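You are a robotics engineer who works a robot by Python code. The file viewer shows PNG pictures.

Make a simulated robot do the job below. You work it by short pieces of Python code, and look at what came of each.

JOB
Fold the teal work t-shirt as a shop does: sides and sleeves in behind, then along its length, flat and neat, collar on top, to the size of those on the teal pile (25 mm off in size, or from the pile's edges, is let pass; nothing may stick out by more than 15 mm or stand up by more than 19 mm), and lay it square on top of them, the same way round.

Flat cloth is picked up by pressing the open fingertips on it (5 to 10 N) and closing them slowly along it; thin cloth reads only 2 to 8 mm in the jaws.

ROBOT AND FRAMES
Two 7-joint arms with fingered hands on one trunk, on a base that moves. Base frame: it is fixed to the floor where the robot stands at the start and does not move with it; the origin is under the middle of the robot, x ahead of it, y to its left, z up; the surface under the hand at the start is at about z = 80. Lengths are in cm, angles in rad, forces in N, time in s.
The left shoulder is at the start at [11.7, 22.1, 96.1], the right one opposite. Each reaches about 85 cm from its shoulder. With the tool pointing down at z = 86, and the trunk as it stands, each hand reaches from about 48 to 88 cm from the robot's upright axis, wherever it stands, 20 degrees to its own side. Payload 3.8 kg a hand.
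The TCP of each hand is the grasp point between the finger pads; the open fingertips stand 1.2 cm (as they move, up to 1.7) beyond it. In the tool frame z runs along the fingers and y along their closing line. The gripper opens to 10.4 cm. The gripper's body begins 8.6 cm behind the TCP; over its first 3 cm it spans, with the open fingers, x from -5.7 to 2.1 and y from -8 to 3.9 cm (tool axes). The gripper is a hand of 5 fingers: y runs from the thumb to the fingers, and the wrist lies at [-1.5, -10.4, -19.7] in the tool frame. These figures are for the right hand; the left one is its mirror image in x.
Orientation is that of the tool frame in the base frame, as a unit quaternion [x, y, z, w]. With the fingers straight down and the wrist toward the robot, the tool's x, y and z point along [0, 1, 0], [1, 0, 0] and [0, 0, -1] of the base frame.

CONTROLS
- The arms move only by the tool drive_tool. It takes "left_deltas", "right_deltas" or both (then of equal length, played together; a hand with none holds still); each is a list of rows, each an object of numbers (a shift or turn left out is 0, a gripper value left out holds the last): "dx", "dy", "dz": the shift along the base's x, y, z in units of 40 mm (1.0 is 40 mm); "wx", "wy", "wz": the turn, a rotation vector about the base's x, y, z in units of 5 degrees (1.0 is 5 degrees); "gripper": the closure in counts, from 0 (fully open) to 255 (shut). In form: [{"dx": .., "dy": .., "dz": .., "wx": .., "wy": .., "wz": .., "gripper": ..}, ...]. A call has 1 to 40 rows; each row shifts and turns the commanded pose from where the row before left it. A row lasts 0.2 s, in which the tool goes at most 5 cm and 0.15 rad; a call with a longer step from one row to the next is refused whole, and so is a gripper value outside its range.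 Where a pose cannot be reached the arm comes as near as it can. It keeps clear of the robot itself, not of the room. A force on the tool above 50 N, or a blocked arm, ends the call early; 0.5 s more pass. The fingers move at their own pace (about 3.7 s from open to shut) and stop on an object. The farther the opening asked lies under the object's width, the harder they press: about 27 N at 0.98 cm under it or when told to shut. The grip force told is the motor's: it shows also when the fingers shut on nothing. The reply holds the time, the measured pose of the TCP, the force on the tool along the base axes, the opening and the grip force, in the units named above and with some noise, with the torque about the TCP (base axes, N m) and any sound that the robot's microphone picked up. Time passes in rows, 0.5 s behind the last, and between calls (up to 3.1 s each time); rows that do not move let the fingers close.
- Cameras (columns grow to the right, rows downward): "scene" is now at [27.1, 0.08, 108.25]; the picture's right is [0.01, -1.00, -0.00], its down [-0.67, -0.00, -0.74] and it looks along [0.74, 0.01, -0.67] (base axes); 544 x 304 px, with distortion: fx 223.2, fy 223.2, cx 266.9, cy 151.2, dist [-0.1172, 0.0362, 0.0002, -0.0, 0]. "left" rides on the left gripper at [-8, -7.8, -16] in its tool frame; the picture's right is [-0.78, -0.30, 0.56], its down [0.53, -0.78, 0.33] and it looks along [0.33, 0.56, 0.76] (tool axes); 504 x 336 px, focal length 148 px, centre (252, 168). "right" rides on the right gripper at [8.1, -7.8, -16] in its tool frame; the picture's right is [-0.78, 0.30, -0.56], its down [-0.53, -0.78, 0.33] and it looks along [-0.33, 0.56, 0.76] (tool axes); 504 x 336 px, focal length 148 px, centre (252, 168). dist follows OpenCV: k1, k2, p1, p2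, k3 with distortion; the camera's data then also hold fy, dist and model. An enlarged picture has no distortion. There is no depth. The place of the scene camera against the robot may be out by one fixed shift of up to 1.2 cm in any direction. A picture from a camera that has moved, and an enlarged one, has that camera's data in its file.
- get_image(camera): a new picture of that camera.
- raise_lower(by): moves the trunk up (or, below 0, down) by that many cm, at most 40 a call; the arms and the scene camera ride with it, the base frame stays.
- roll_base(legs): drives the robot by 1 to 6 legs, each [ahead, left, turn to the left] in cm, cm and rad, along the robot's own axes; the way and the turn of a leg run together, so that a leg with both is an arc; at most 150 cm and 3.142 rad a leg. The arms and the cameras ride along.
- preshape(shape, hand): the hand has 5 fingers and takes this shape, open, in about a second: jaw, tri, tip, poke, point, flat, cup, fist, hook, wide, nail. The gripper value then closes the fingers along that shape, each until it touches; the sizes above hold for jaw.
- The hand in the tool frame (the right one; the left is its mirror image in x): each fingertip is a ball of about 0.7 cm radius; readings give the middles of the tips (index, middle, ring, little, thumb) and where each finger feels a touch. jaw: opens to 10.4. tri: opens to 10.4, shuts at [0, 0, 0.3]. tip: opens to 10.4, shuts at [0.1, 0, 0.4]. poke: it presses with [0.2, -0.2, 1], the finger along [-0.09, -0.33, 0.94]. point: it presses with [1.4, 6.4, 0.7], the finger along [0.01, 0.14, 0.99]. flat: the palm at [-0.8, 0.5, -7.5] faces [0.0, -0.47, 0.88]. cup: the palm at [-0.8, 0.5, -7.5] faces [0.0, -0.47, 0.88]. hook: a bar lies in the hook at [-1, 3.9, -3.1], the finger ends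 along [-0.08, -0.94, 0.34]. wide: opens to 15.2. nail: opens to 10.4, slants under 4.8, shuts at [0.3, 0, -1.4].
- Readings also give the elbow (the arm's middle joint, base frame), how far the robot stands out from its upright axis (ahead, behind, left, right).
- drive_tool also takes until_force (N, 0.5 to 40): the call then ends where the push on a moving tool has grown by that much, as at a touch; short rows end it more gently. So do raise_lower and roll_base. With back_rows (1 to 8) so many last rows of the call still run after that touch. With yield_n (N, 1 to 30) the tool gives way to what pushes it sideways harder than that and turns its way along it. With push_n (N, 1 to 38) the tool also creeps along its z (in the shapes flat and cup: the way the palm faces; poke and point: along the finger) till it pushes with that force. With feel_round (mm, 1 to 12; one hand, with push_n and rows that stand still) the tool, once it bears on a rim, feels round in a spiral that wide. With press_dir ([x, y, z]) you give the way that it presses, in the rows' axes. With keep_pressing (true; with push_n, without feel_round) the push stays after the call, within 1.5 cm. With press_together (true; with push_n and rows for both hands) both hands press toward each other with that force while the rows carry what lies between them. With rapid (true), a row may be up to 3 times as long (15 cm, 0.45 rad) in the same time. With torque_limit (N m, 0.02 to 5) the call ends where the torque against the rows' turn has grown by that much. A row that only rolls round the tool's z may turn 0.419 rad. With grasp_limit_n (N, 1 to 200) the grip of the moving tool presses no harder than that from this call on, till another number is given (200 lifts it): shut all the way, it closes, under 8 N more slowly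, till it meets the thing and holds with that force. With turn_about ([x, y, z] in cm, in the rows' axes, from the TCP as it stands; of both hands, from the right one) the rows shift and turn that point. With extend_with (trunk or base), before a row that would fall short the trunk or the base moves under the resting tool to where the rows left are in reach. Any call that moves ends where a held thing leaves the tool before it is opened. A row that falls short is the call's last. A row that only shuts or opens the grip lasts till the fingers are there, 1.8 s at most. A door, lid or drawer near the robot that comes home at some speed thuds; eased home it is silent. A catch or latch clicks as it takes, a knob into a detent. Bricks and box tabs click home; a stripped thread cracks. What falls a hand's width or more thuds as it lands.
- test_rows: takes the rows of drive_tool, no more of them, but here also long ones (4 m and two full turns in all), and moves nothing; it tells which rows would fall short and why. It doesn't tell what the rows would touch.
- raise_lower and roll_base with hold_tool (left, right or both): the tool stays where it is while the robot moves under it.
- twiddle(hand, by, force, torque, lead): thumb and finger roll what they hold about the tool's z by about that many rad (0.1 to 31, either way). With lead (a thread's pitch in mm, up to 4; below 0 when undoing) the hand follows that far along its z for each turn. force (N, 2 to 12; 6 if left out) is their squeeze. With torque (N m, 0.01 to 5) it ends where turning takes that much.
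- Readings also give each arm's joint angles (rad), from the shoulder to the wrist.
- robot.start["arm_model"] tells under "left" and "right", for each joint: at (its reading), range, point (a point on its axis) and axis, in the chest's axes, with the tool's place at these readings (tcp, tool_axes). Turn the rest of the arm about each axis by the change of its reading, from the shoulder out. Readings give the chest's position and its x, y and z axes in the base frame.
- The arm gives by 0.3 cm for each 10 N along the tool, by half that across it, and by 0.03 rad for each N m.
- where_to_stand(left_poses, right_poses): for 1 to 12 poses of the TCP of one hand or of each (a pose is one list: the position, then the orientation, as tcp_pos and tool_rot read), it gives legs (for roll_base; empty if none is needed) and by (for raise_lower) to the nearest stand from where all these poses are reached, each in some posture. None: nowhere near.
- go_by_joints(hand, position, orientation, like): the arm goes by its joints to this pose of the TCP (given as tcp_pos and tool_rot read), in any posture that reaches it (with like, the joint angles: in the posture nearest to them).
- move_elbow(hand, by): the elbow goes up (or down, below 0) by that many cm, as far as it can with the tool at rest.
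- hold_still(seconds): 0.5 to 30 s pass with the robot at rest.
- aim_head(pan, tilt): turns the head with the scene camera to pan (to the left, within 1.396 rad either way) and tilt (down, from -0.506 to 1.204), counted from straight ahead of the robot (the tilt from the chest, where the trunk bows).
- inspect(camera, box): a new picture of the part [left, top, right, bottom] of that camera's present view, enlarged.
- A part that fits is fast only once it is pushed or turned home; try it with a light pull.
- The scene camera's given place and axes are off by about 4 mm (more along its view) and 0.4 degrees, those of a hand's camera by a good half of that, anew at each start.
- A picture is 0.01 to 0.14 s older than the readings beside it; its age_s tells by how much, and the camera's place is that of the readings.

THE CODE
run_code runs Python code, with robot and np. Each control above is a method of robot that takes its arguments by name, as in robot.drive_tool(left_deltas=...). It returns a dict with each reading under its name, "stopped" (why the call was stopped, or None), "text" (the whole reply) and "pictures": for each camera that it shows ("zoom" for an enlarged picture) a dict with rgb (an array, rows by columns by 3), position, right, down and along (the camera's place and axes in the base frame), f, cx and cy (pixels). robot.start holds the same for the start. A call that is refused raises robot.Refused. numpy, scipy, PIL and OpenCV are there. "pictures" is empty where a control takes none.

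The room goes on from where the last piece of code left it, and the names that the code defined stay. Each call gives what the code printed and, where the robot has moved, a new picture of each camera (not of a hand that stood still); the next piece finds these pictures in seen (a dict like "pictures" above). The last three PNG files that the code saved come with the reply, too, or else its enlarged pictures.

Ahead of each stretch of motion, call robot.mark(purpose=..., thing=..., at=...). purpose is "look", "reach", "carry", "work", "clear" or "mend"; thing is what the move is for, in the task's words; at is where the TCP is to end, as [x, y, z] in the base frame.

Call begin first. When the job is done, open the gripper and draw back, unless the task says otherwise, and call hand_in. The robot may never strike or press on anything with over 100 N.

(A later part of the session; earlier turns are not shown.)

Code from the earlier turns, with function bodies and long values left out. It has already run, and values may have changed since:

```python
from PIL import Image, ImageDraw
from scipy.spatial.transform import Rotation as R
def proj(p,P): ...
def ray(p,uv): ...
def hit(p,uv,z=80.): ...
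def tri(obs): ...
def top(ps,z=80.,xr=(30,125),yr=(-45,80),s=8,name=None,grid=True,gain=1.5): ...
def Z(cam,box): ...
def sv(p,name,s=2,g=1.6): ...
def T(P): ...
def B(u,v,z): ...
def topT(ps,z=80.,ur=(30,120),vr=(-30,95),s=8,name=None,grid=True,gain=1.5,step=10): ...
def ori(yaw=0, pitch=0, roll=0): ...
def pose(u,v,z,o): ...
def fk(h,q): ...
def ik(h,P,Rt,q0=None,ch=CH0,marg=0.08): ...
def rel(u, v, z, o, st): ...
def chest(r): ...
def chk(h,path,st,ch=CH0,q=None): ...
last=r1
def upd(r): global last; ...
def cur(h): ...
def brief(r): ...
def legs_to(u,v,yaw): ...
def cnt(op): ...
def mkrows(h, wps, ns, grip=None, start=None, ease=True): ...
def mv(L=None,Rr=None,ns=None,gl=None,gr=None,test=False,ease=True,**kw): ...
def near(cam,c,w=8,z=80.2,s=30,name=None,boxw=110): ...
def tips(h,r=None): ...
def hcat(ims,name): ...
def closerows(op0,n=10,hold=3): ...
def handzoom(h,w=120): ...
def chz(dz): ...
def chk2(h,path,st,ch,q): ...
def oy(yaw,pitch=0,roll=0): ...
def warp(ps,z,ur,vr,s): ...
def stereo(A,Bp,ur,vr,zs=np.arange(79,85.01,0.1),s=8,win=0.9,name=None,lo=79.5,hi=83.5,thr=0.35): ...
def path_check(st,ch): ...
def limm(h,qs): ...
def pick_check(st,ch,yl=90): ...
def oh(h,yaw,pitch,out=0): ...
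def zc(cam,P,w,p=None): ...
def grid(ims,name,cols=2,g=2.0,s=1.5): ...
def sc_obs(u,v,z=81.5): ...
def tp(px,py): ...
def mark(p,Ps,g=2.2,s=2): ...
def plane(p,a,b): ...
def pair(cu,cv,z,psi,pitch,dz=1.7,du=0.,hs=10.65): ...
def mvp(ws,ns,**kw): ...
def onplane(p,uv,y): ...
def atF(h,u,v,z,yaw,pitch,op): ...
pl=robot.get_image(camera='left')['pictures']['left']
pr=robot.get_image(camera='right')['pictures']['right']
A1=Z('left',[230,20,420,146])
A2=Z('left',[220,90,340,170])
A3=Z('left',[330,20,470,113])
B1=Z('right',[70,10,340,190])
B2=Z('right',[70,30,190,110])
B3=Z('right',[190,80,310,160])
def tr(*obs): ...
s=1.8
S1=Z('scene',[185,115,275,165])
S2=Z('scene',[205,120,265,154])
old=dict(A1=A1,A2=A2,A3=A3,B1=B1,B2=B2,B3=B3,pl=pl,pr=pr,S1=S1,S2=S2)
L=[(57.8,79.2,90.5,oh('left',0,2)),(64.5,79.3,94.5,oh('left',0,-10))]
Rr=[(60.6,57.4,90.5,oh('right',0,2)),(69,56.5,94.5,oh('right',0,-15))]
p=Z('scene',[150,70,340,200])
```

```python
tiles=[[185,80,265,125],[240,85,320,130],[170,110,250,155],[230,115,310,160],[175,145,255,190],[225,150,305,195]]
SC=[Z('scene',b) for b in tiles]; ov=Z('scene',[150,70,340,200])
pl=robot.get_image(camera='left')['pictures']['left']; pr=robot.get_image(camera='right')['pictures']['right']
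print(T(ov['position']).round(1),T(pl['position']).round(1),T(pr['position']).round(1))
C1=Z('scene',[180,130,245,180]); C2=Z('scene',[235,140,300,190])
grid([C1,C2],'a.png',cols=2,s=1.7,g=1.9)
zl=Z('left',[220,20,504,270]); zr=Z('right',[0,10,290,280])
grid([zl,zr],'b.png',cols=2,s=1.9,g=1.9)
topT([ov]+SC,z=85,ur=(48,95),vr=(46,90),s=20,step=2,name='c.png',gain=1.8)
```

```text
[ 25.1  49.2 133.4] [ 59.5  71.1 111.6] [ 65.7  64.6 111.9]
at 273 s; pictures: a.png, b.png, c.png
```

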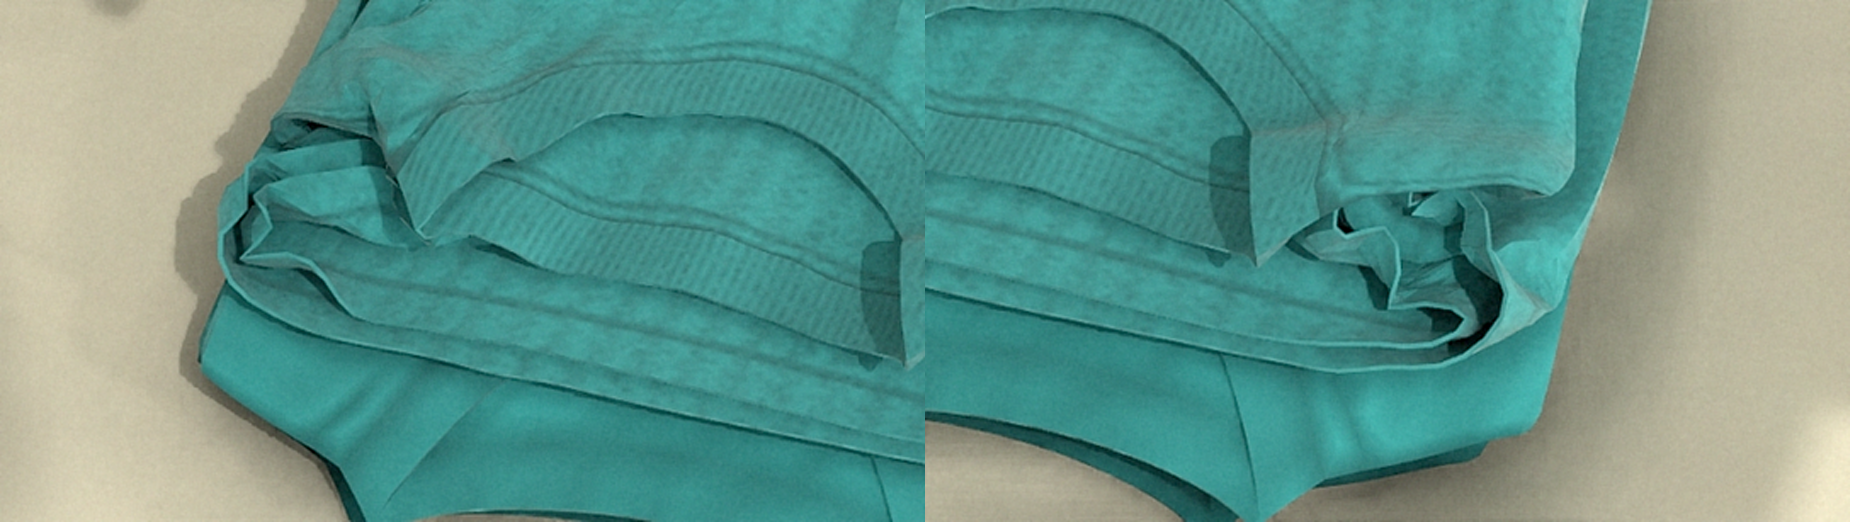

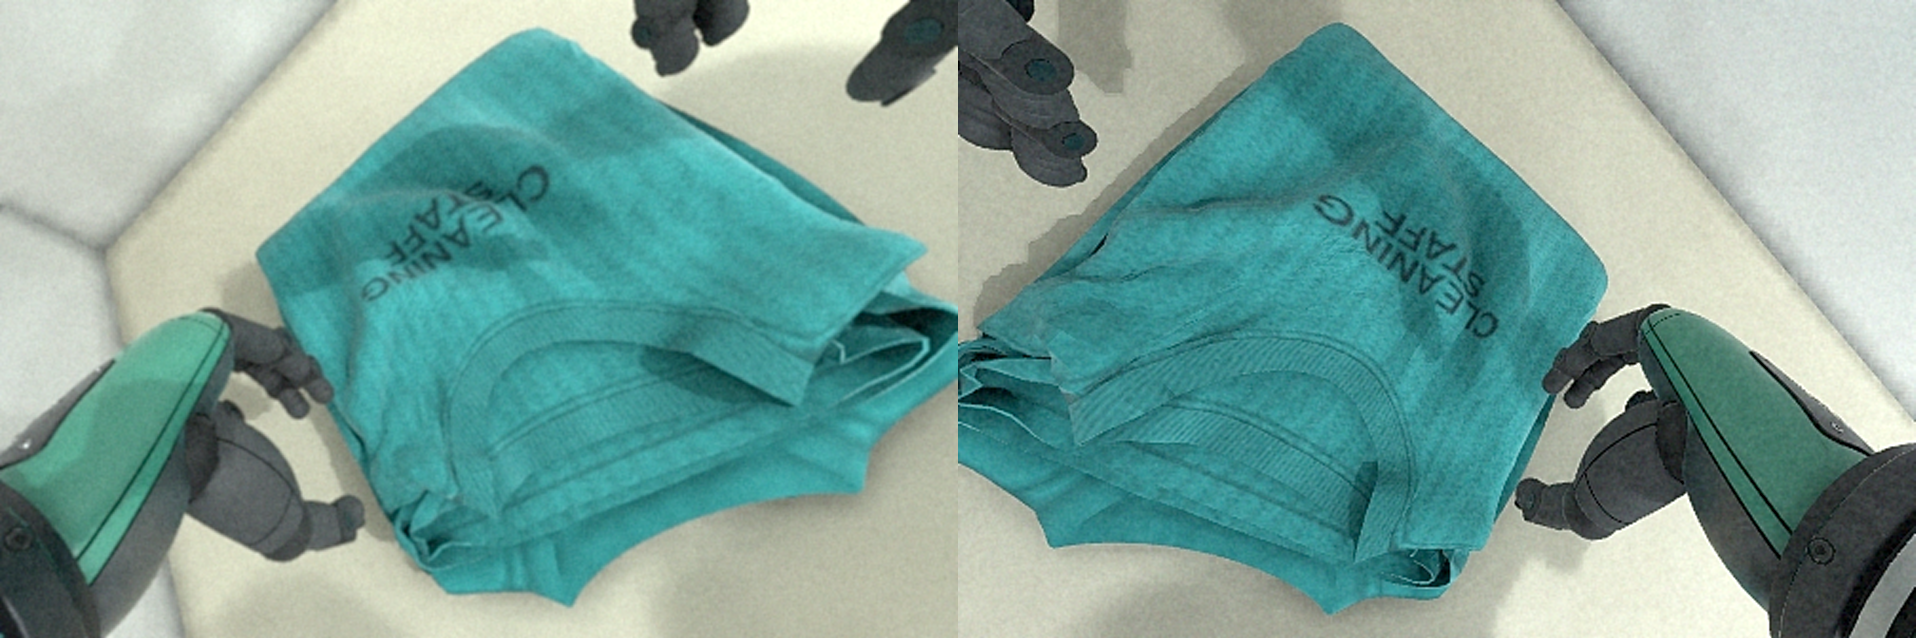

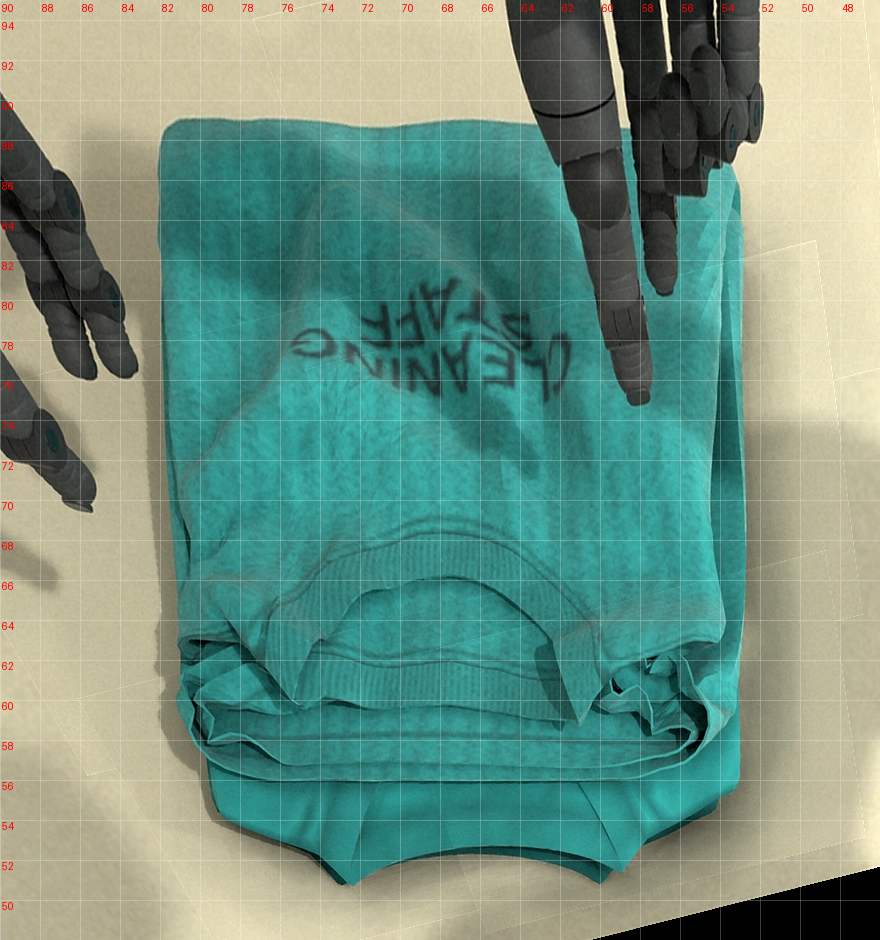

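```python
ZL=[Z('left',b) for b in ([220,20,370,120],[330,20,480,120],[230,100,380,200],[350,90,500,190],[260,170,410,270],[354,140,504,240])]
ZR=[Z('right',b) for b in ([80,10,230,110],[140,70,290,170],[0,90,150,190],[0,150,150,250],[100,170,250,270],[60,70,210,170])]
a=topT([pl]+ZL,z=85,ur=(48,95),vr=(46,90),s=20,step=2,gain=1.8)
b=topT([pr]+ZR,z=85,ur=(48,95),vr=(46,90),s=20,step=2,gain=1.8)
S=Image.new('RGB',(a.width*2,a.height)); S.paste(a,(0,0)); S.paste(b,(a.width,0)); S.save('a.png')
```

```text
at 273 s; pictures: a.png
```

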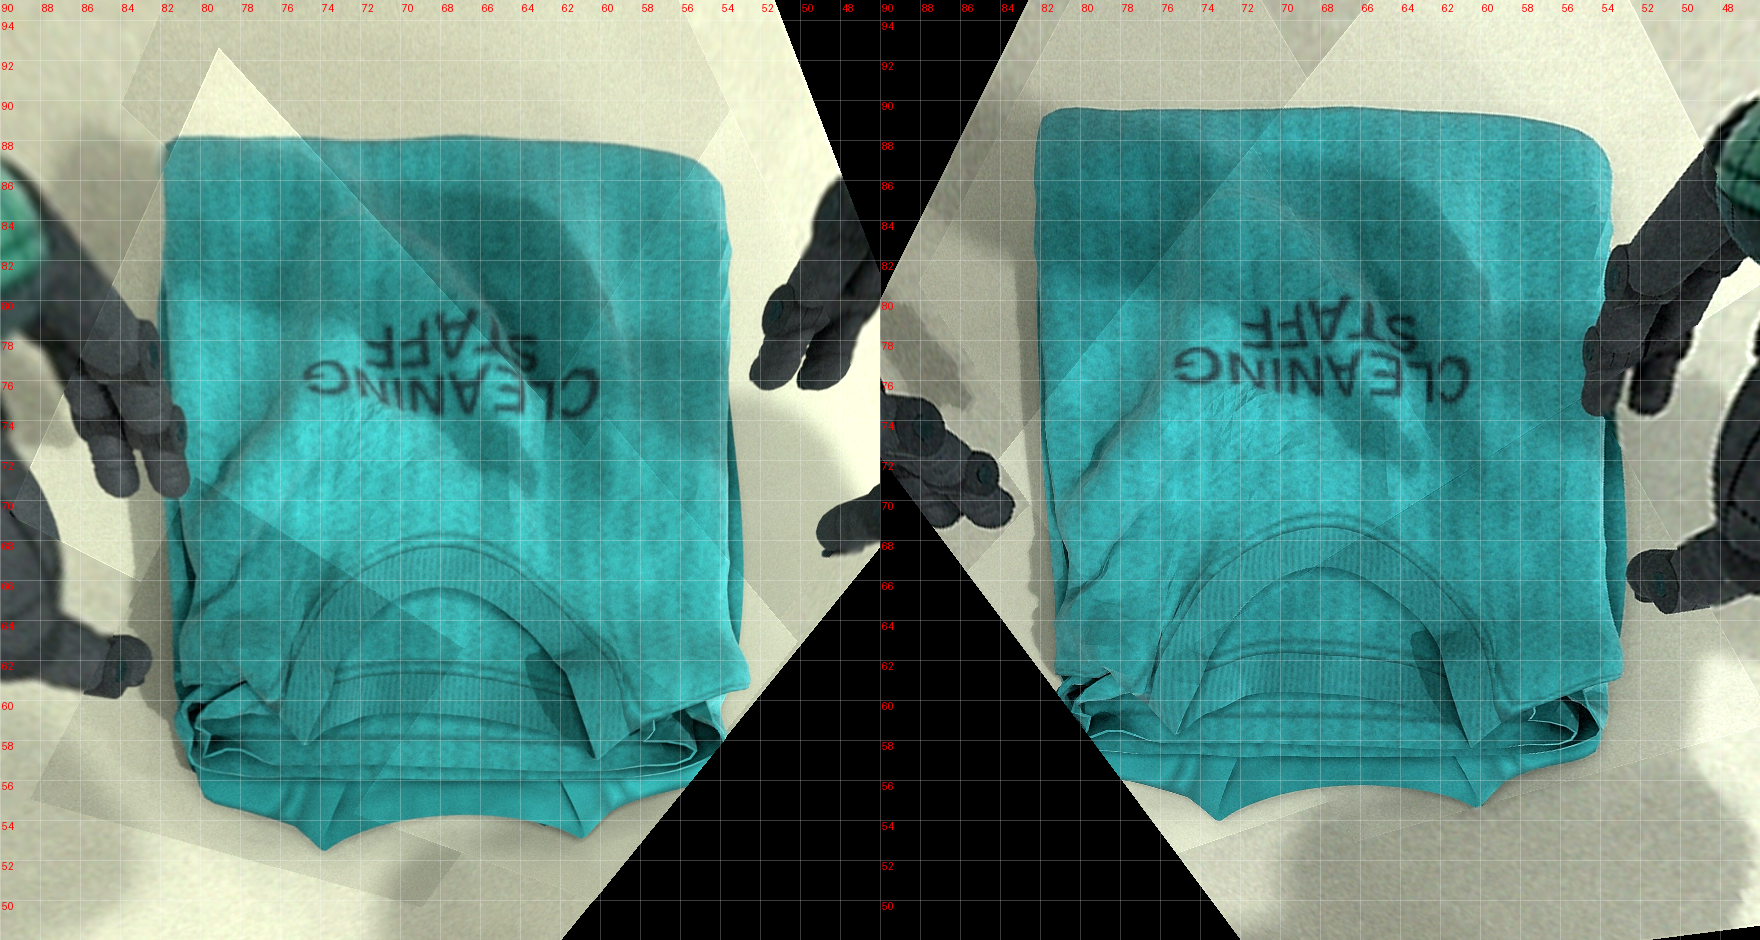

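```python
def triT(obs,z=85,s=20,u1=95,v1=90):
    A=np.zeros((3,3)); b=np.zeros(3); rays=[]
    for p,(c,r_) in obs:
        o=np.array(p['position']); d=B(u1-r_/s,v1-c/s,z)-o; d/=np.linalg.norm(d); M=np.eye(3)-np.outer(d,d); A+=M; b+=M@o; rays.append((o,M))
    X=np.linalg.solve(A,b); return T(X).round(1),[round(float(np.linalg.norm(M@(X-o))),2) for o,M in rays]
F={'Ltip':((297,703),(305,744),(296,734)),'Rtip':((581,724),(598,758),(591,746)),'pileL':((353,884),(324,851),(338,821)),'pileR':((624,872),(582,839),(600,806)),
'Rsh':((722,640),(749,686),(741,675)),'Lsh':((181,640),(181,682),(178,672)),'G':((313,341),(325,378),(315,365)),'neck':((440,577),(440,587),(442,567)),'backband':((450,703),(450,714),(450,693))}
for k,(s_,l_,r_) in F.items():
    print(k,'SL',triT([(ov,s_),(pl,l_)]),'SR',triT([(ov,s_),(pr,r_)]),'LR',triT([(pl,l_),(pr,r_)]))
Hh,cf,I1=stereo([ov]+SC,[pr]+ZR,(50,92),(50,86),zs=np.arange(80.5,90,0.1),s=14,lo=82,hi=89)
Hh2,cf2,I2=stereo([ov]+SC,[pl]+ZL,(50,92),(50,86),zs=np.arange(80.5,90,0.1),s=14,lo=82,hi=89)
Hh3,cf3,I3=stereo([pr]+ZR,[pl]+ZL,(50,92),(50,86),zs=np.arange(78.5,90,0.1),s=14,lo=80,hi=87)
S=Image.new('RGB',(I1.width*3,I1.height)); [S.paste(I,(k*I1.width,0)) for k,I in enumerate((I1,I2,I3))]; S.save('a.png')
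```

```text
Ltip SL (array([58.1, 74.2, 87.3]), [0.28, 0.28]) SR (array([58.8, 74.5, 86.6]), [0.12, 0.12]) LR (array([58.1, 75. , 85.1]), [0.34, 0.34])
Rtip SL (array([57.4, 60.7, 86.8]), [0.21, 0.21]) SR (array([58. , 60.6, 86.1]), [0.03, 0.03]) LR (array([57.3, 60.2, 84.6]), [0.33, 0.33])
pileL SL (array([52. , 73.8, 82.6]), [0.3, 0.3]) SR (array([52.6, 74. , 81.7]), [0.1, 0.1]) LR (array([51.4, 74.6, 79.8]), [0.37, 0.37])
pileR SL (array([52.6, 59.6, 82.4]), [0.35, 0.35]) SR (array([53.3, 59.4, 81.6]), [0.04, 0.04]) LR (array([51.8, 58.7, 78.6]), [0.35, 0.35])
Rsh SL (array([60.8, 53.9, 87.3]), [0.34, 0.34]) SR (array([61.6, 53.7, 86.8]), [0.01, 0.01]) LR (array([60.9, 52.6, 84.6]), [0.32, 0.32])
Lsh SL (array([60.9, 79.6, 87.6]), [0.36, 0.36]) SR (array([61.7, 79.9, 86.7]), [0.09, 0.09]) LR (array([61.1, 81.4, 84.2]), [0.23, 0.23])
G SL (array([74.8, 73.2, 87.5]), [0.37, 0.37]) SR (array([76. , 73.5, 86.8]), [0.09, 0.09]) LR (array([76.4, 74. , 85.1]), [0.36, 0.36])
neck SL (array([65.6, 67.9, 85.4]), [0.15, 0.15]) SR (array([66.6, 68.1, 84.5]), [0.12, 0.12]) LR (array([66.5, 68. , 82.7]), [0.36, 0.36])
backband SL (array([59.4, 67.4, 85.5]), [0.16, 0.16]) SR (array([60.2, 67.6, 84.5]), [0.07, 0.07]) LR (array([59.6, 67.5, 82.9]), [0.41, 0.41])
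at 273 s; pictures: a.png
```

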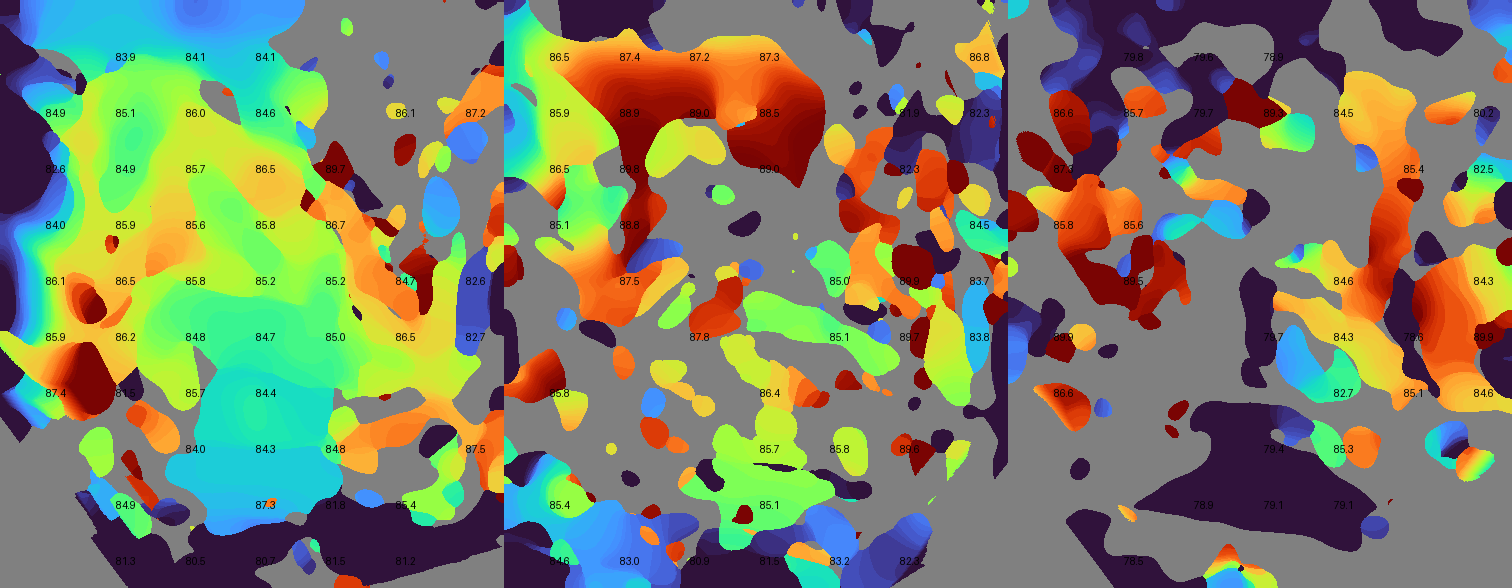

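```python
p0=robot.start['pictures']['scene']
topT(p0,z=80.3,ur=(30,120),vr=(-50,95),s=10,step=5,name='a.png',gain=1.8)
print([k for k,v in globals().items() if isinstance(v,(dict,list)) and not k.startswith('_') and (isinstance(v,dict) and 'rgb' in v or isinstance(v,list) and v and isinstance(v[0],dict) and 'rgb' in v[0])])
import os,glob
print(sorted([(round(os.path.getmtime(f)),f) for f in glob.glob('*.png')])[-60:])
```

```text
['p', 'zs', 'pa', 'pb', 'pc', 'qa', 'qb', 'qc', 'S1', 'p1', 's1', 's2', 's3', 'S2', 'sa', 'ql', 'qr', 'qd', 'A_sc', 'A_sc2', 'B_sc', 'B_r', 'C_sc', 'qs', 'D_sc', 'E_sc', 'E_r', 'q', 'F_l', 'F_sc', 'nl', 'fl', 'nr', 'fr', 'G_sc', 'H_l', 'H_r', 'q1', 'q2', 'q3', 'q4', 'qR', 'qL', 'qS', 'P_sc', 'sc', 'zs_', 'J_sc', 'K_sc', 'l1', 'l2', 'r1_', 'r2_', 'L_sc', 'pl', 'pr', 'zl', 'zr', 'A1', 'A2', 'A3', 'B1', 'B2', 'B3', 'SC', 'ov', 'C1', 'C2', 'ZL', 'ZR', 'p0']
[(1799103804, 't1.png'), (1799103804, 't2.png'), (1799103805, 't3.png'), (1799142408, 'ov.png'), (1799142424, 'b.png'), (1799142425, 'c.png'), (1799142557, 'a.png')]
at 273 s; pictures: a.png
```

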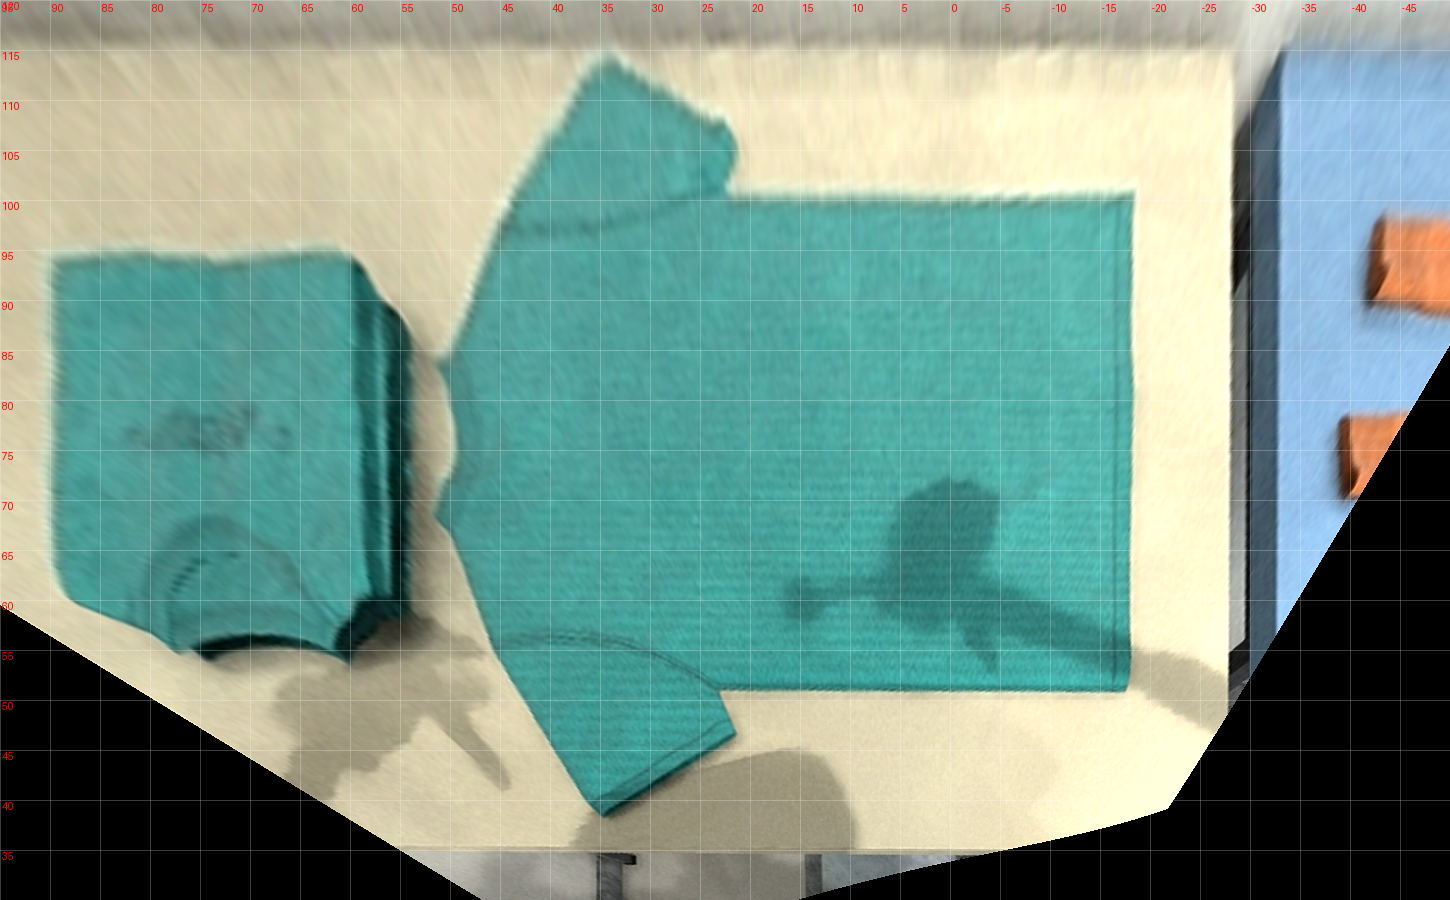

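```python
a1=zc('right',(59.5,57,85.5),60,pr); a2=zc('left',(59.5,57,85.5),70,pl); a3=zc('scene',(59.5,57,85.5),40)
b1=zc('right',(60,78.5,85.5),70,pr); b2=zc('left',(60,78.5,85.5),60,pl); b3=zc('scene',(60,78.5,85.5),40)
grid([a1,a2,a3],'a.png',cols=2,s=1.7,g=1.9); grid([b1,b2,b3],'b.png',cols=2,s=1.7,g=1.9)
```

```text
at 273 s; pictures: a.png, b.png
```

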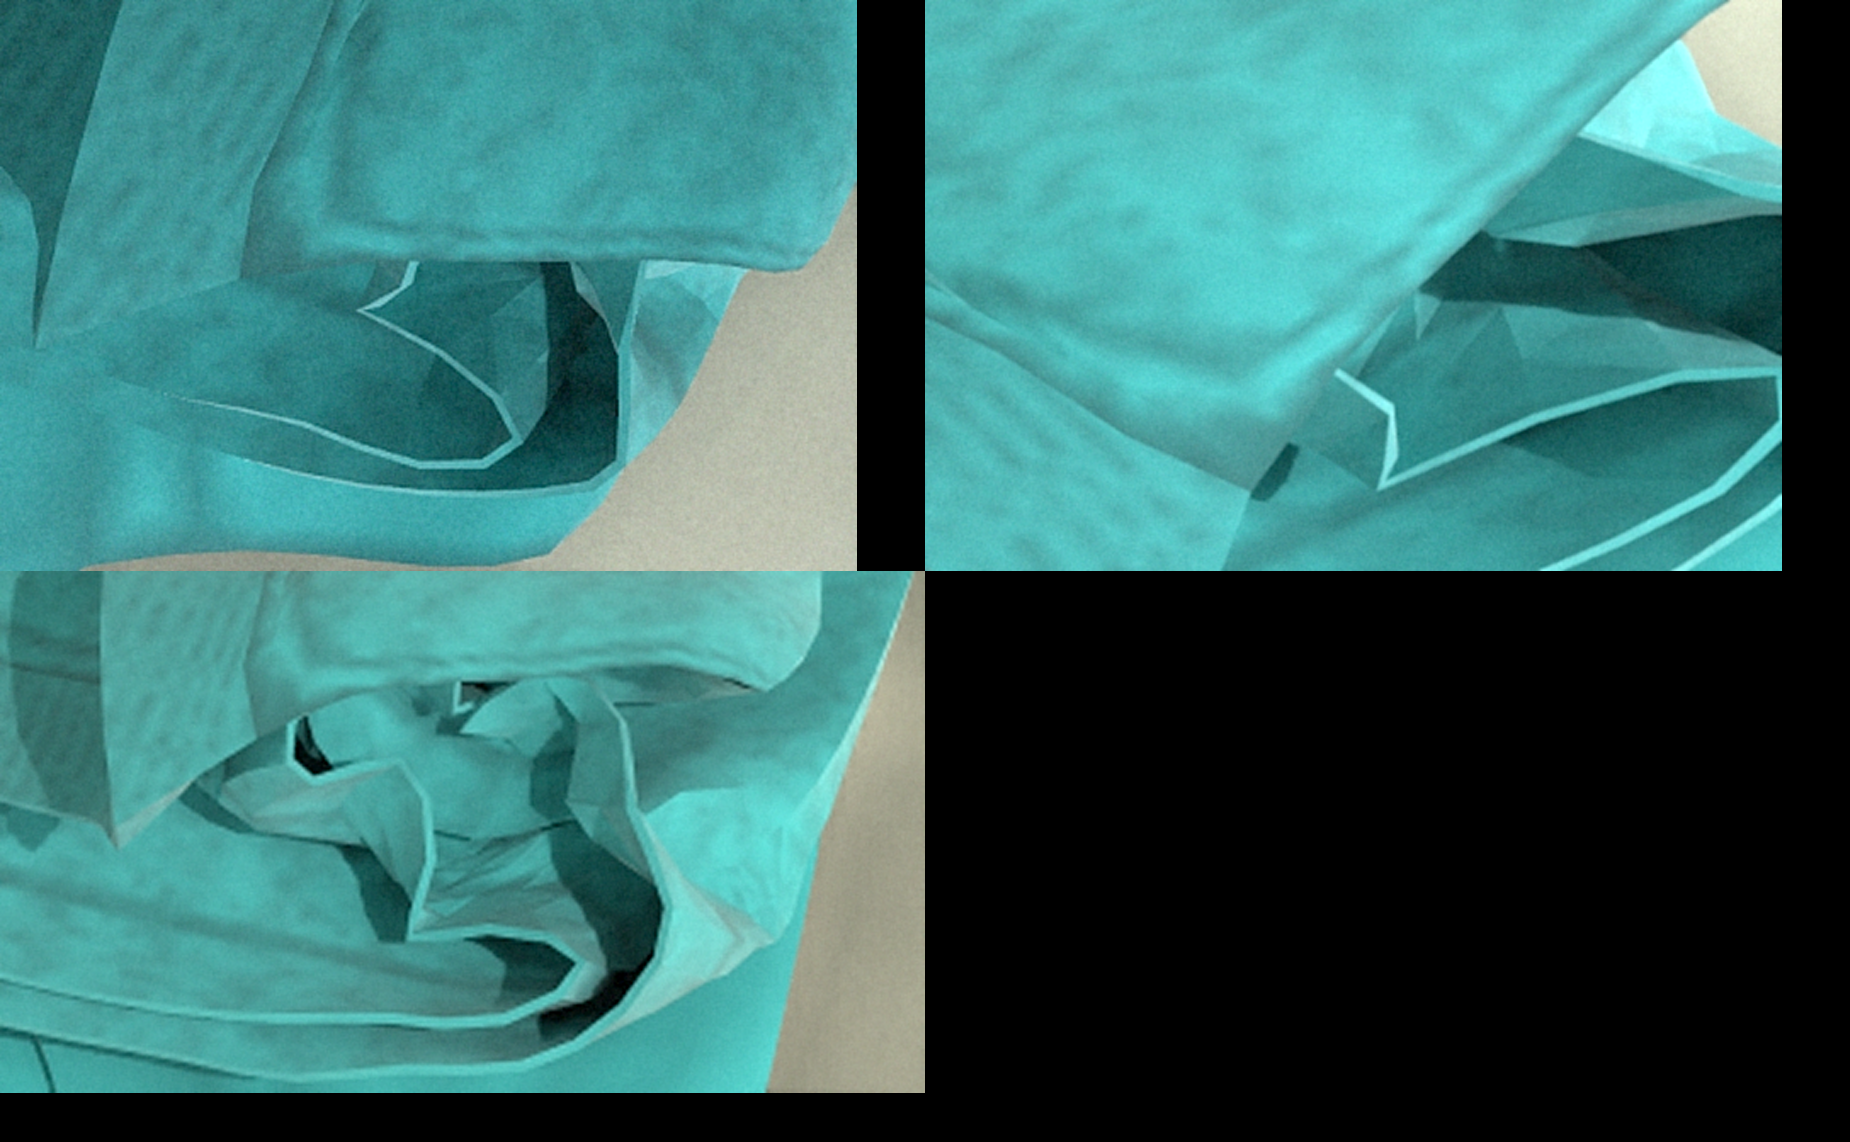

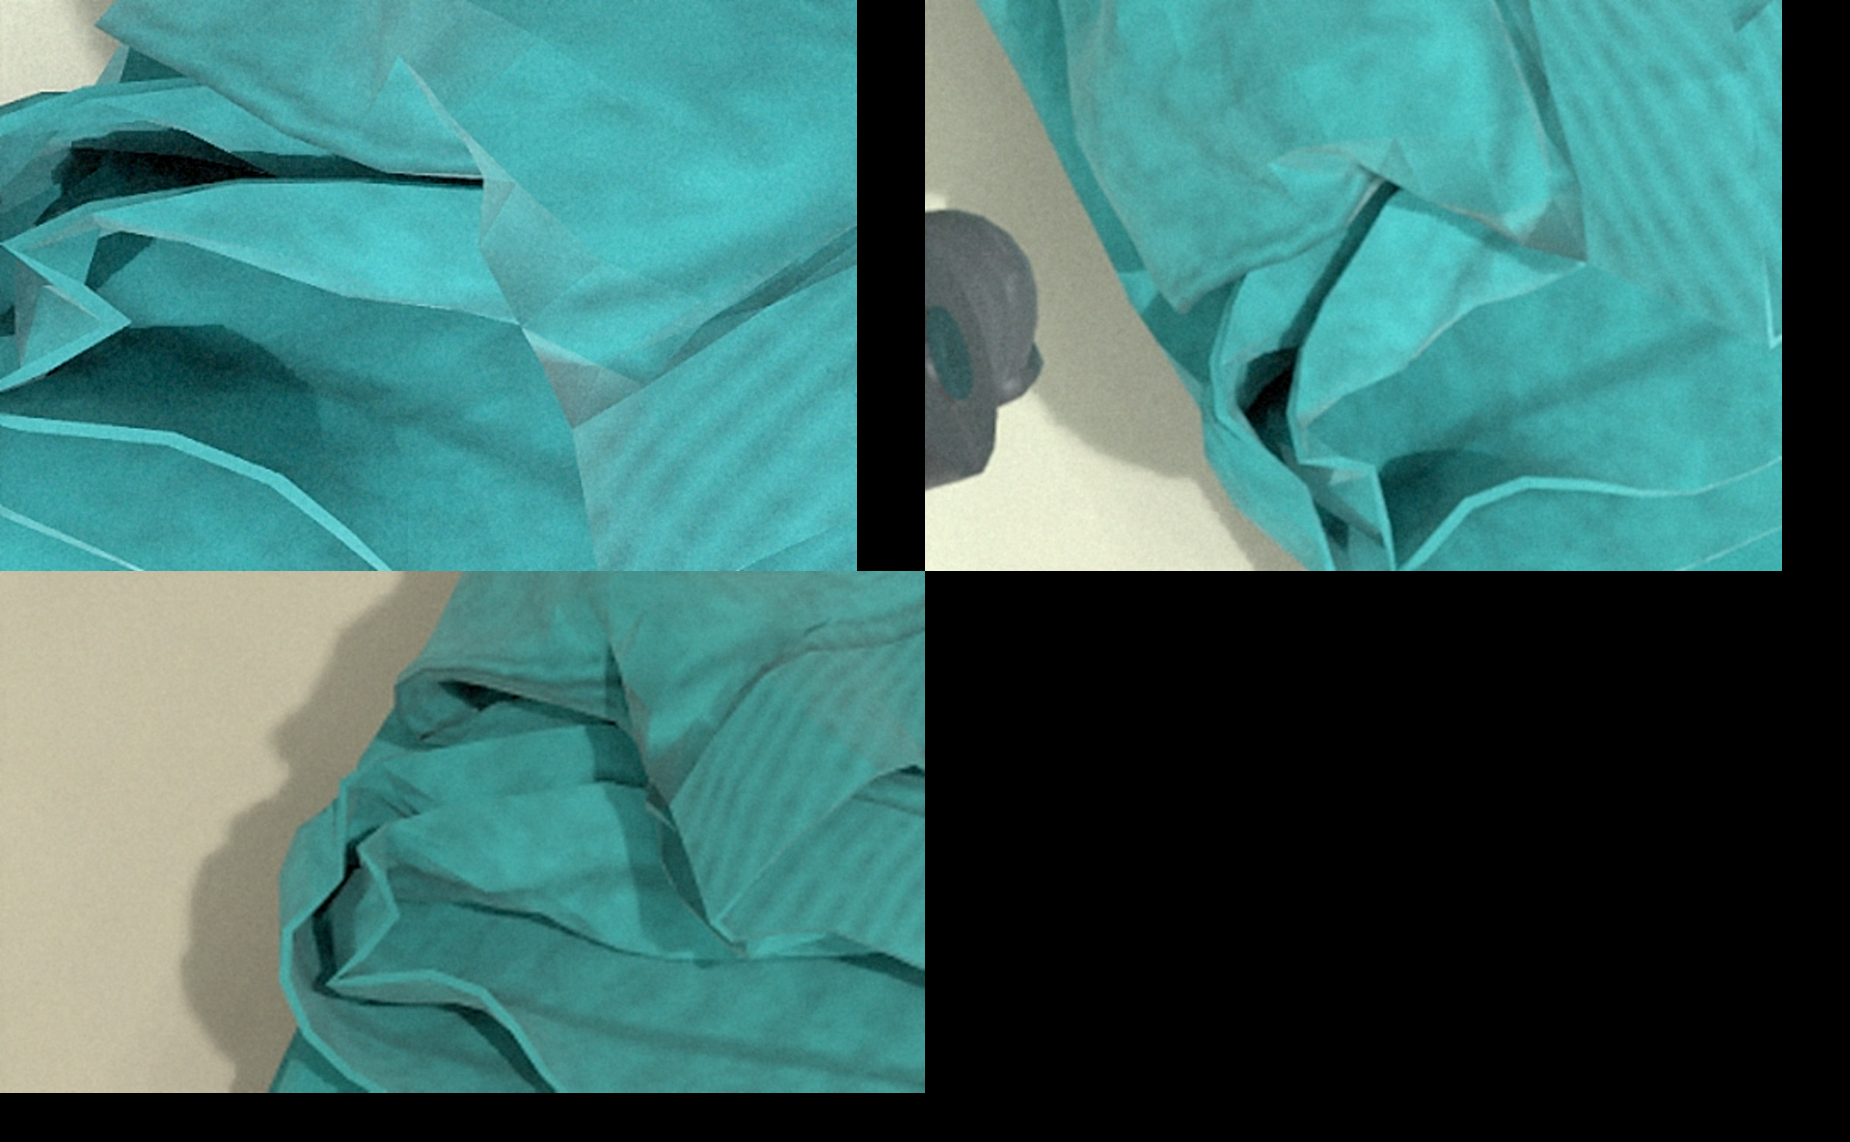

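```python
s=1.7
def t2(pa,ua,pb,ub,oa=(0,0),ob=(0,571)):
    X,e=tri([(pa,(np.array(ua)-oa)/s),(pb,(np.array(ub)-ob)/s)]); return T(X).round(1),[float(np.linalg.norm(x).round(1)) for x in e]
print('R L1 zig',t2(a1,(360,309),a3,(412,937)))
print('R L1 zig2',t2(a1,(403,285),a3,(430,862)))
print('R L1 corner',t2(a1,(515,440),a3,(580,965)))
print('R L1 front',t2(a1,(420,464),a3,(440,1025)))
print('R L2 a',t2(a1,(620,462),a3,(652,978)),t2(a1,(620,462),a3,(663,908)))
print('R L2 b',t2(a1,(622,355),a3,(663,908)),t2(a1,(622,355),a3,(635,810)))
print('R sh corner',t2(a1,(805,268),a3,(768,690)))
print('R sh seam',t2(a1,(240,277),a3,(255,738)))
print('R tip',t2(a1,(35,348),a3,(115,848)))
print('L L1 zig',t2(b1,(128,322),b3,(395,915)))
print('L L1 zig2',t2(b1,(5,245),b3,(360,852)))
print('L L1 bend',t2(b1,(100,222),b3,(390,845)),t2(b1,(345,295),b3,(490,892)))
print('L L1 edge',t2(b1,(240,182),b3,(470,805)))
print('L sh corner',t2(b1,(97,22),b3,(397,683)))
print('L sh mid',t2(b1,(483,178),b3,(620,722)))
print('L sh pt',t2(b1,(402,58),b3,(610,645)))
print('L seam',t2(b1,(573,428),b3,(672,818)))
print('L hem lip',t2(b1,(172,437),b3,(430,972)),t2(b1,(275,480),b3,(485,992)))
```

```text
R L1 zig (array([58.8, 57.4, 84.3]), [2.5, 2.0])
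R L1 zig2 (array([59.4, 57.4, 85.1]), [3.2, 2.7])
R L1 corner (array([58.4, 55.3, 85.1]), [3.6, 3.1])
R L1 front (array([57.6, 56.4, 84.8]), [23.9, 21.7])
R L2 a (array([58.5, 54.3, 85.2]), [15.3, 14.5]) (array([58.8, 54.4, 86. ]), [5.5, 5.0])
R L2 b (array([59.5, 54.6, 85. ]), [3.9, 3.6]) (array([59.8, 55.1, 86.3]), [2.8, 2.4])
R sh corner (array([61.4, 53.8, 86.9]), [4.7, 4.3])
R sh seam (array([59.3, 59.4, 86.9]), [4.5, 3.5])
R tip (array([57.9, 60.7, 86.2]), [4.5, 3.3])
L L1 zig (array([59.2, 79.4, 84.9]), [5.7, 2.5])
L L1 zig2 (array([59.6, 80. , 85.6]), [11.6, 4.7])
L L1 bend (array([60. , 79.8, 85.4]), [11.2, 4.7]) (array([60. , 78.6, 84.7]), [8.6, 4.0])
L L1 edge (array([60.7, 79.2, 85.5]), [23.6, 10.2])
L sh corner (array([61.6, 80.2, 86.6]), [10.3, 4.0])
L sh mid (array([61.7, 77.4, 86.6]), [30.5, 14.1])
L sh pt (array([62.4, 77.8, 87.2]), [49.8, 21.8])
L seam (array([60.2, 75.7, 86.8]), [9.4, 4.5])
L hem lip (array([58.5, 78.6, 84.9]), [6.0, 2.7]) (array([58.4, 77.9, 84.8]), [8.6, 3.9])
at 273 s; pictures: none, as the robot has not moved
```

```python
from scipy.optimize import least_squares
def corr(p,x):
    q={k:v for k,v in p.items()}
    M=np.stack([p['right'],p['down'],p['along']],1).astype(float)
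    M2=M@R.from_rotvec(x[:3]).as_matrix()
    q['right'],q['down'],q['along']=M2.T; q['position']=np.array(p['position'])+M@x[3:6]
    return q
def XT(obs,z=85,s=20,u1=95,v1=90):
    return tri([(p,proj(p,B(u1-r_/s,v1-c/s,z))) for p,(c,r_) in obs])[0]
Xs=[];uvs=[]
for k,(s_,l_,r_) in F.items():
    if k=='backband': continue
    Xs.append(XT([(ov,s_),(pr,r_)])); uvs.append(proj(pl,B(95-l_[1]/20,90-l_[0]/20,85)))
Xs=np.array(Xs);uvs=np.array(uvs)
def res(x): return np.r_[((proj(corr(pl,x),Xs)-uvs)/0.7).ravel(),x[:3]/0.008,x[3:]/0.5]
so=least_squares(res,np.zeros(6)); xL=so.x; print(np.degrees(xL[:3]).round(2),xL[3:].round(2),np.abs(so.fun[:-6]).mean())
cA3=corr(old['A3'],xL); cA2=corr(old['A2'],xL)
def oldr(x,y): return np.array([84+x/2.2*270/504,110+y/2.2*180/336])
def t3(pa,ua,pb,ub):
    X,e=tri([(pa,np.array(ua,float)),(pb,np.array(ub,float))]); return T(X).round(1),[float(np.linalg.norm(x).round(1)) for x in e]
print('R tail top',t3(cA3,((1228-907)/1.8,315/1.8),old['pr'],oldr(665,255)))
print('R tail inner',t3(cA3,((1100-907)/1.8,492/1.8),old['pr'],oldr(568,285)))
print('R L1 zig',t3(cA3,((1568-907)/1.8,408/1.8),old['pr'],oldr(645,400)))
print('L tail tip',t3(cA2,(468/1.8,398/1.8),old['S1'],(468/2,335/2)), t3(cA2,(532/1.8,515/1.8),old['S1'],(400/2,432/2)))
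print('L tail top',t3(cA2,(320/1.8,543/1.8),old['S1'],(262/2,328/2)))
o1=topT([old['pr']],z=85.5,ur=(54,70),vr=(51,84),s=28,step=2,gain=2.6); o2=topT([corr(old['pl'],xL),corr(old['A1'],xL),cA2,cA3],z=85.5,ur=(54,70),vr=(51,84),s=28,step=2,gain=2)
S=Image.new('RGB',(o1.width,o1.height*2)); S.paste(o1,(0,0)); S.paste(o2,(0,o1.height)); S.save('a.png')
```

```text
[ 0.55 -0.04 -0.45] [-0.25 -0.43  0.41] 0.798957785515563
R tail top (array([64.1, 59. , 85.9]), [2.5, 0.5])
R tail inner (array([61.8, 62. , 85.9]), [31.7, 6.6])
R L1 zig (array([59.9, 57.1, 84.1]), [3.1, 0.4])
L tail tip (array([64.8, 72.6, 84.7]), [4.7, 3.4]) (array([61.2, 72.8, 85.1]), [6.7, 4.4])
L tail top (array([61. , 75.5, 88.2]), [5.7, 3.5])
at 273 s; pictures: a.png
```

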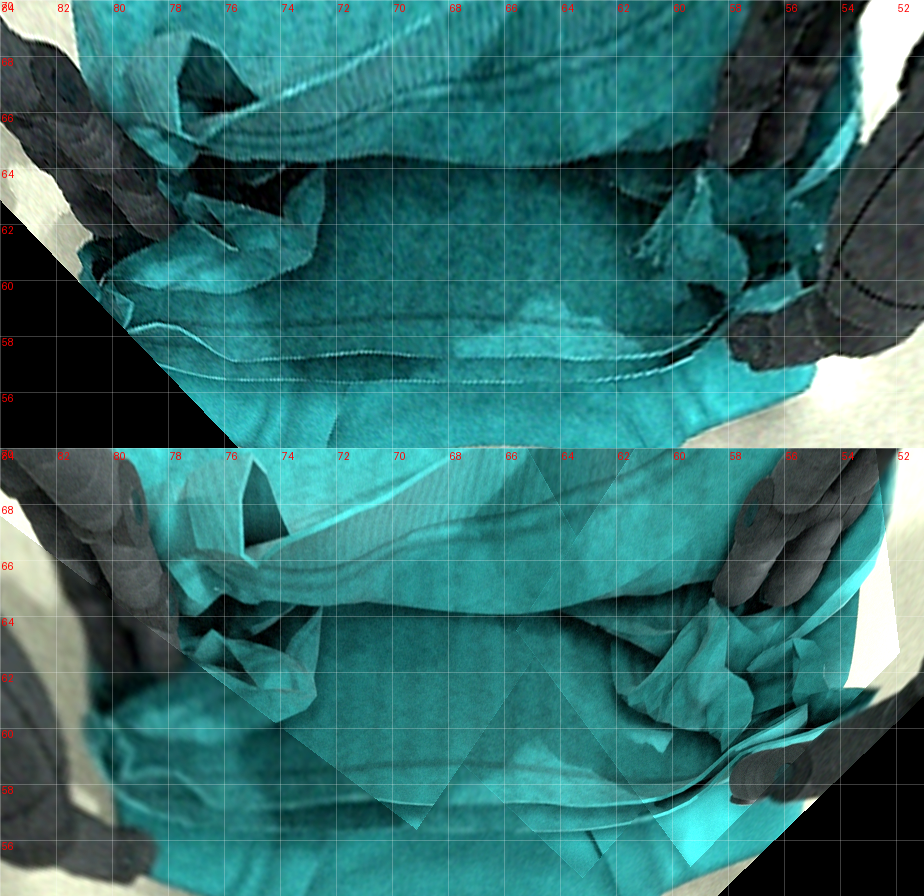

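```python
def atI(h,u,v,z,yaw,pitch,out,tip):
    o=oh(h,yaw,pitch,out); t=np.array(tip,float); P=B(u,v,z)-o.apply(t); q=T(P); return (q[0],q[1],q[2],o)
tL=[-0.6,4.2,0.8]; tR=[0.6,4.2,0.8]
L=[atI('left',66.3,75.9,89.5,0,-22,8,tL)]; Rr=[atI('right',66.3,59.5,89.5,0,-22,8,tR)]
print(L[0][:3],Rr[0][:3])
mv(L+[atI('left',66.3,75.9,85.2,0,-22,8,tL),atI('left',61,77,85.2,0,-22,8,tL),atI('left',55,77,85.2,0,-22,8,tL)],Rr+[atI('right',66.3,59.5,85.2,0,-22,8,tR),atI('right',61,59.5,85.2,0,-22,8,tR),atI('right',55,59.5,85.2,0,-22,8,tR)],[6,4,5,5],test=True)
print(last['left_fingertips'],last['right_fingertips'])
```

```text
(np.float64(62.67), np.float64(76.61), np.float64(91.73)) (np.float64(62.67), np.float64(58.79), np.float64(91.73))
every row is in reach
left fingertips at the last pose, as now bent (base frame): [[71.0, 61.6, 85.9], [71.3, 63.4, 85.6], [70.4, 66.1, 92.3], [70.8, 67.2, 92.8], [65.3, 63.9, 88.3]]
right fingertips at the last pose, as now bent (base frame): [[67.0, 45.1, 86.0], [66.5, 43.4, 85.7], [64.4, 41.4, 92.4], [64.2, 40.2, 92.9], [60.9, 45.7, 88.4]]
[[-0.89, 3.2, 0.41], [0.89, 3.16, 0.41], [2.4, -0.63, -5.52], [3.56, -0.87, -6.24], [0.03, -3.31, 0.31]] [[0.92, 3.21, 0.42], [-0.91, 3.12, 0.44], [-2.49, -0.79, -5.41], [-3.64, -0.82, -6.19], [-0.09, -3.27, 0.27]]
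at 273 s; pictures: scene
```

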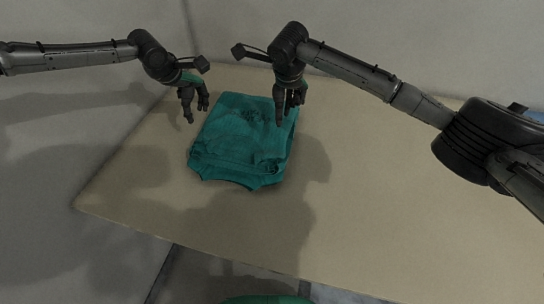

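```python
L=[atI('left',66.6,74.8,89.3,0,-22,9,tL)]; Rr=[atI('right',66.6,60.4,89.3,0,-22,9,tR)]
mv(L+[atI('left',66.6,74.8,85.2,0,-22,9,tL),atI('left',61,75.3,85.2,0,-22,9,tL)],Rr+[atI('right',66.6,60.4,85.2,0,-22,9,tR),atI('right',61,60.4,85.2,0,-22,9,tR)],[6,4,5],test=True)
for h,w in (('left',L[0]),('right',Rr[0])):
    print(T(B(*w[:3])+w[3].apply([-8 if h=='left' else 8.1,-7.8,-16])).round(1))
```

```text
every row is in reach
left fingertips at the last pose, as now bent (base frame): [[76.4, 58.6, 85.9], [76.7, 60.3, 85.6], [75.9, 63.1, 92.3], [76.2, 64.3, 92.8], [70.8, 60.9, 88.3]]
right fingertips at the last pose, as now bent (base frame): [[73.0, 44.6, 86.0], [72.5, 42.9, 85.7], [70.4, 40.8, 92.4], [70.2, 39.6, 92.9], [66.9, 45.1, 88.4]]
[ 62.1  70.1 110.2]
[ 62.1  65.2 110.3]
at 273 s; pictures: scene
```

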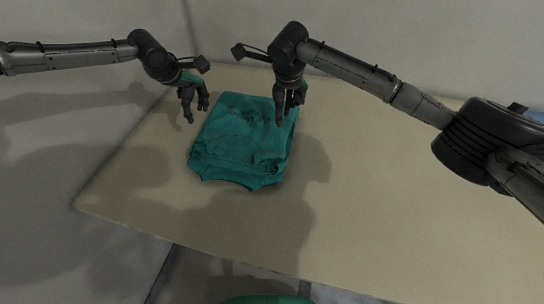

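```python
OUT=10.5
L=[atI('left',66.6,75.0,89.0,0,-22,OUT,tL)]; Rr=[atI('right',66.6,60.3,89.0,0,-22,OUT,tR)]
robot.mark(purpose='reach',thing='shoulders of the teal work t-shirt',at=B(*L[0][:3]).tolist())
upd(robot.preshape(shape='jaw',hand='left')); upd(robot.preshape(shape='jaw',hand='right'))
r=mv(L,Rr,[7],gl=cnt(7.0),gr=cnt(7.0))
print(tips('left').round(2)); print(tips('right').round(2)); print(last['left_fingertips'],last['right_fingertips'])
p=Z('scene',[150,70,340,200]); sv(p,'ov.png')
```

```text
t 278.1 stopped None stand [13.31 46.32] 14.1
  left [62.93 75.72 91.12] z [-0.37 -0.19 -0.91] y [ 0.93 -0.   -0.38] F [0.2, 0.3, 0.0] open 7.23 grip 0.1 elb [ 30.49  90.5  122.51]
  right [63.01 59.63 91.22] z [-0.37  0.19 -0.91] y [ 0.93  0.   -0.38] F [0.8, -0.2, 0.2] open 7.05 grip 0.1 elb [ 48.96  23.77 110.  ]
  | left joints allow a turn about the tool's z of: [1.222, -1.745]
  | right joints allow a turn about the tool's z of: [1.396, -2.269]
  | stops so far: 1
[[66.72 75.02 89.26]
 [66.61 76.72 88.94]
 [66.58 78.44 89.04]
 [67.18 80.2  89.93]
 [59.   75.74 92.48]]
[[66.83 60.32 89.4 ]
 [66.67 58.68 89.12]
 [66.69 56.9  89.16]
 [67.3  55.23 89.97]
 [58.86 59.63 92.53]]
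[[-0.62, 4.22, 0.41], [1.12, 4.23, 0.42], [2.79, 4.16, 0.02], [4.32, 4.38, -1.35], [0.06, -4.15, 0.22]] [[0.61, 4.22, 0.38], [-1.06, 4.17, 0.38], [-2.8, 4.17, 0.01], [-4.26, 4.42, -1.26], [-0.05, -4.34, 0.34]]
at 278 s; pictures: scene, right, left, ov.png
```

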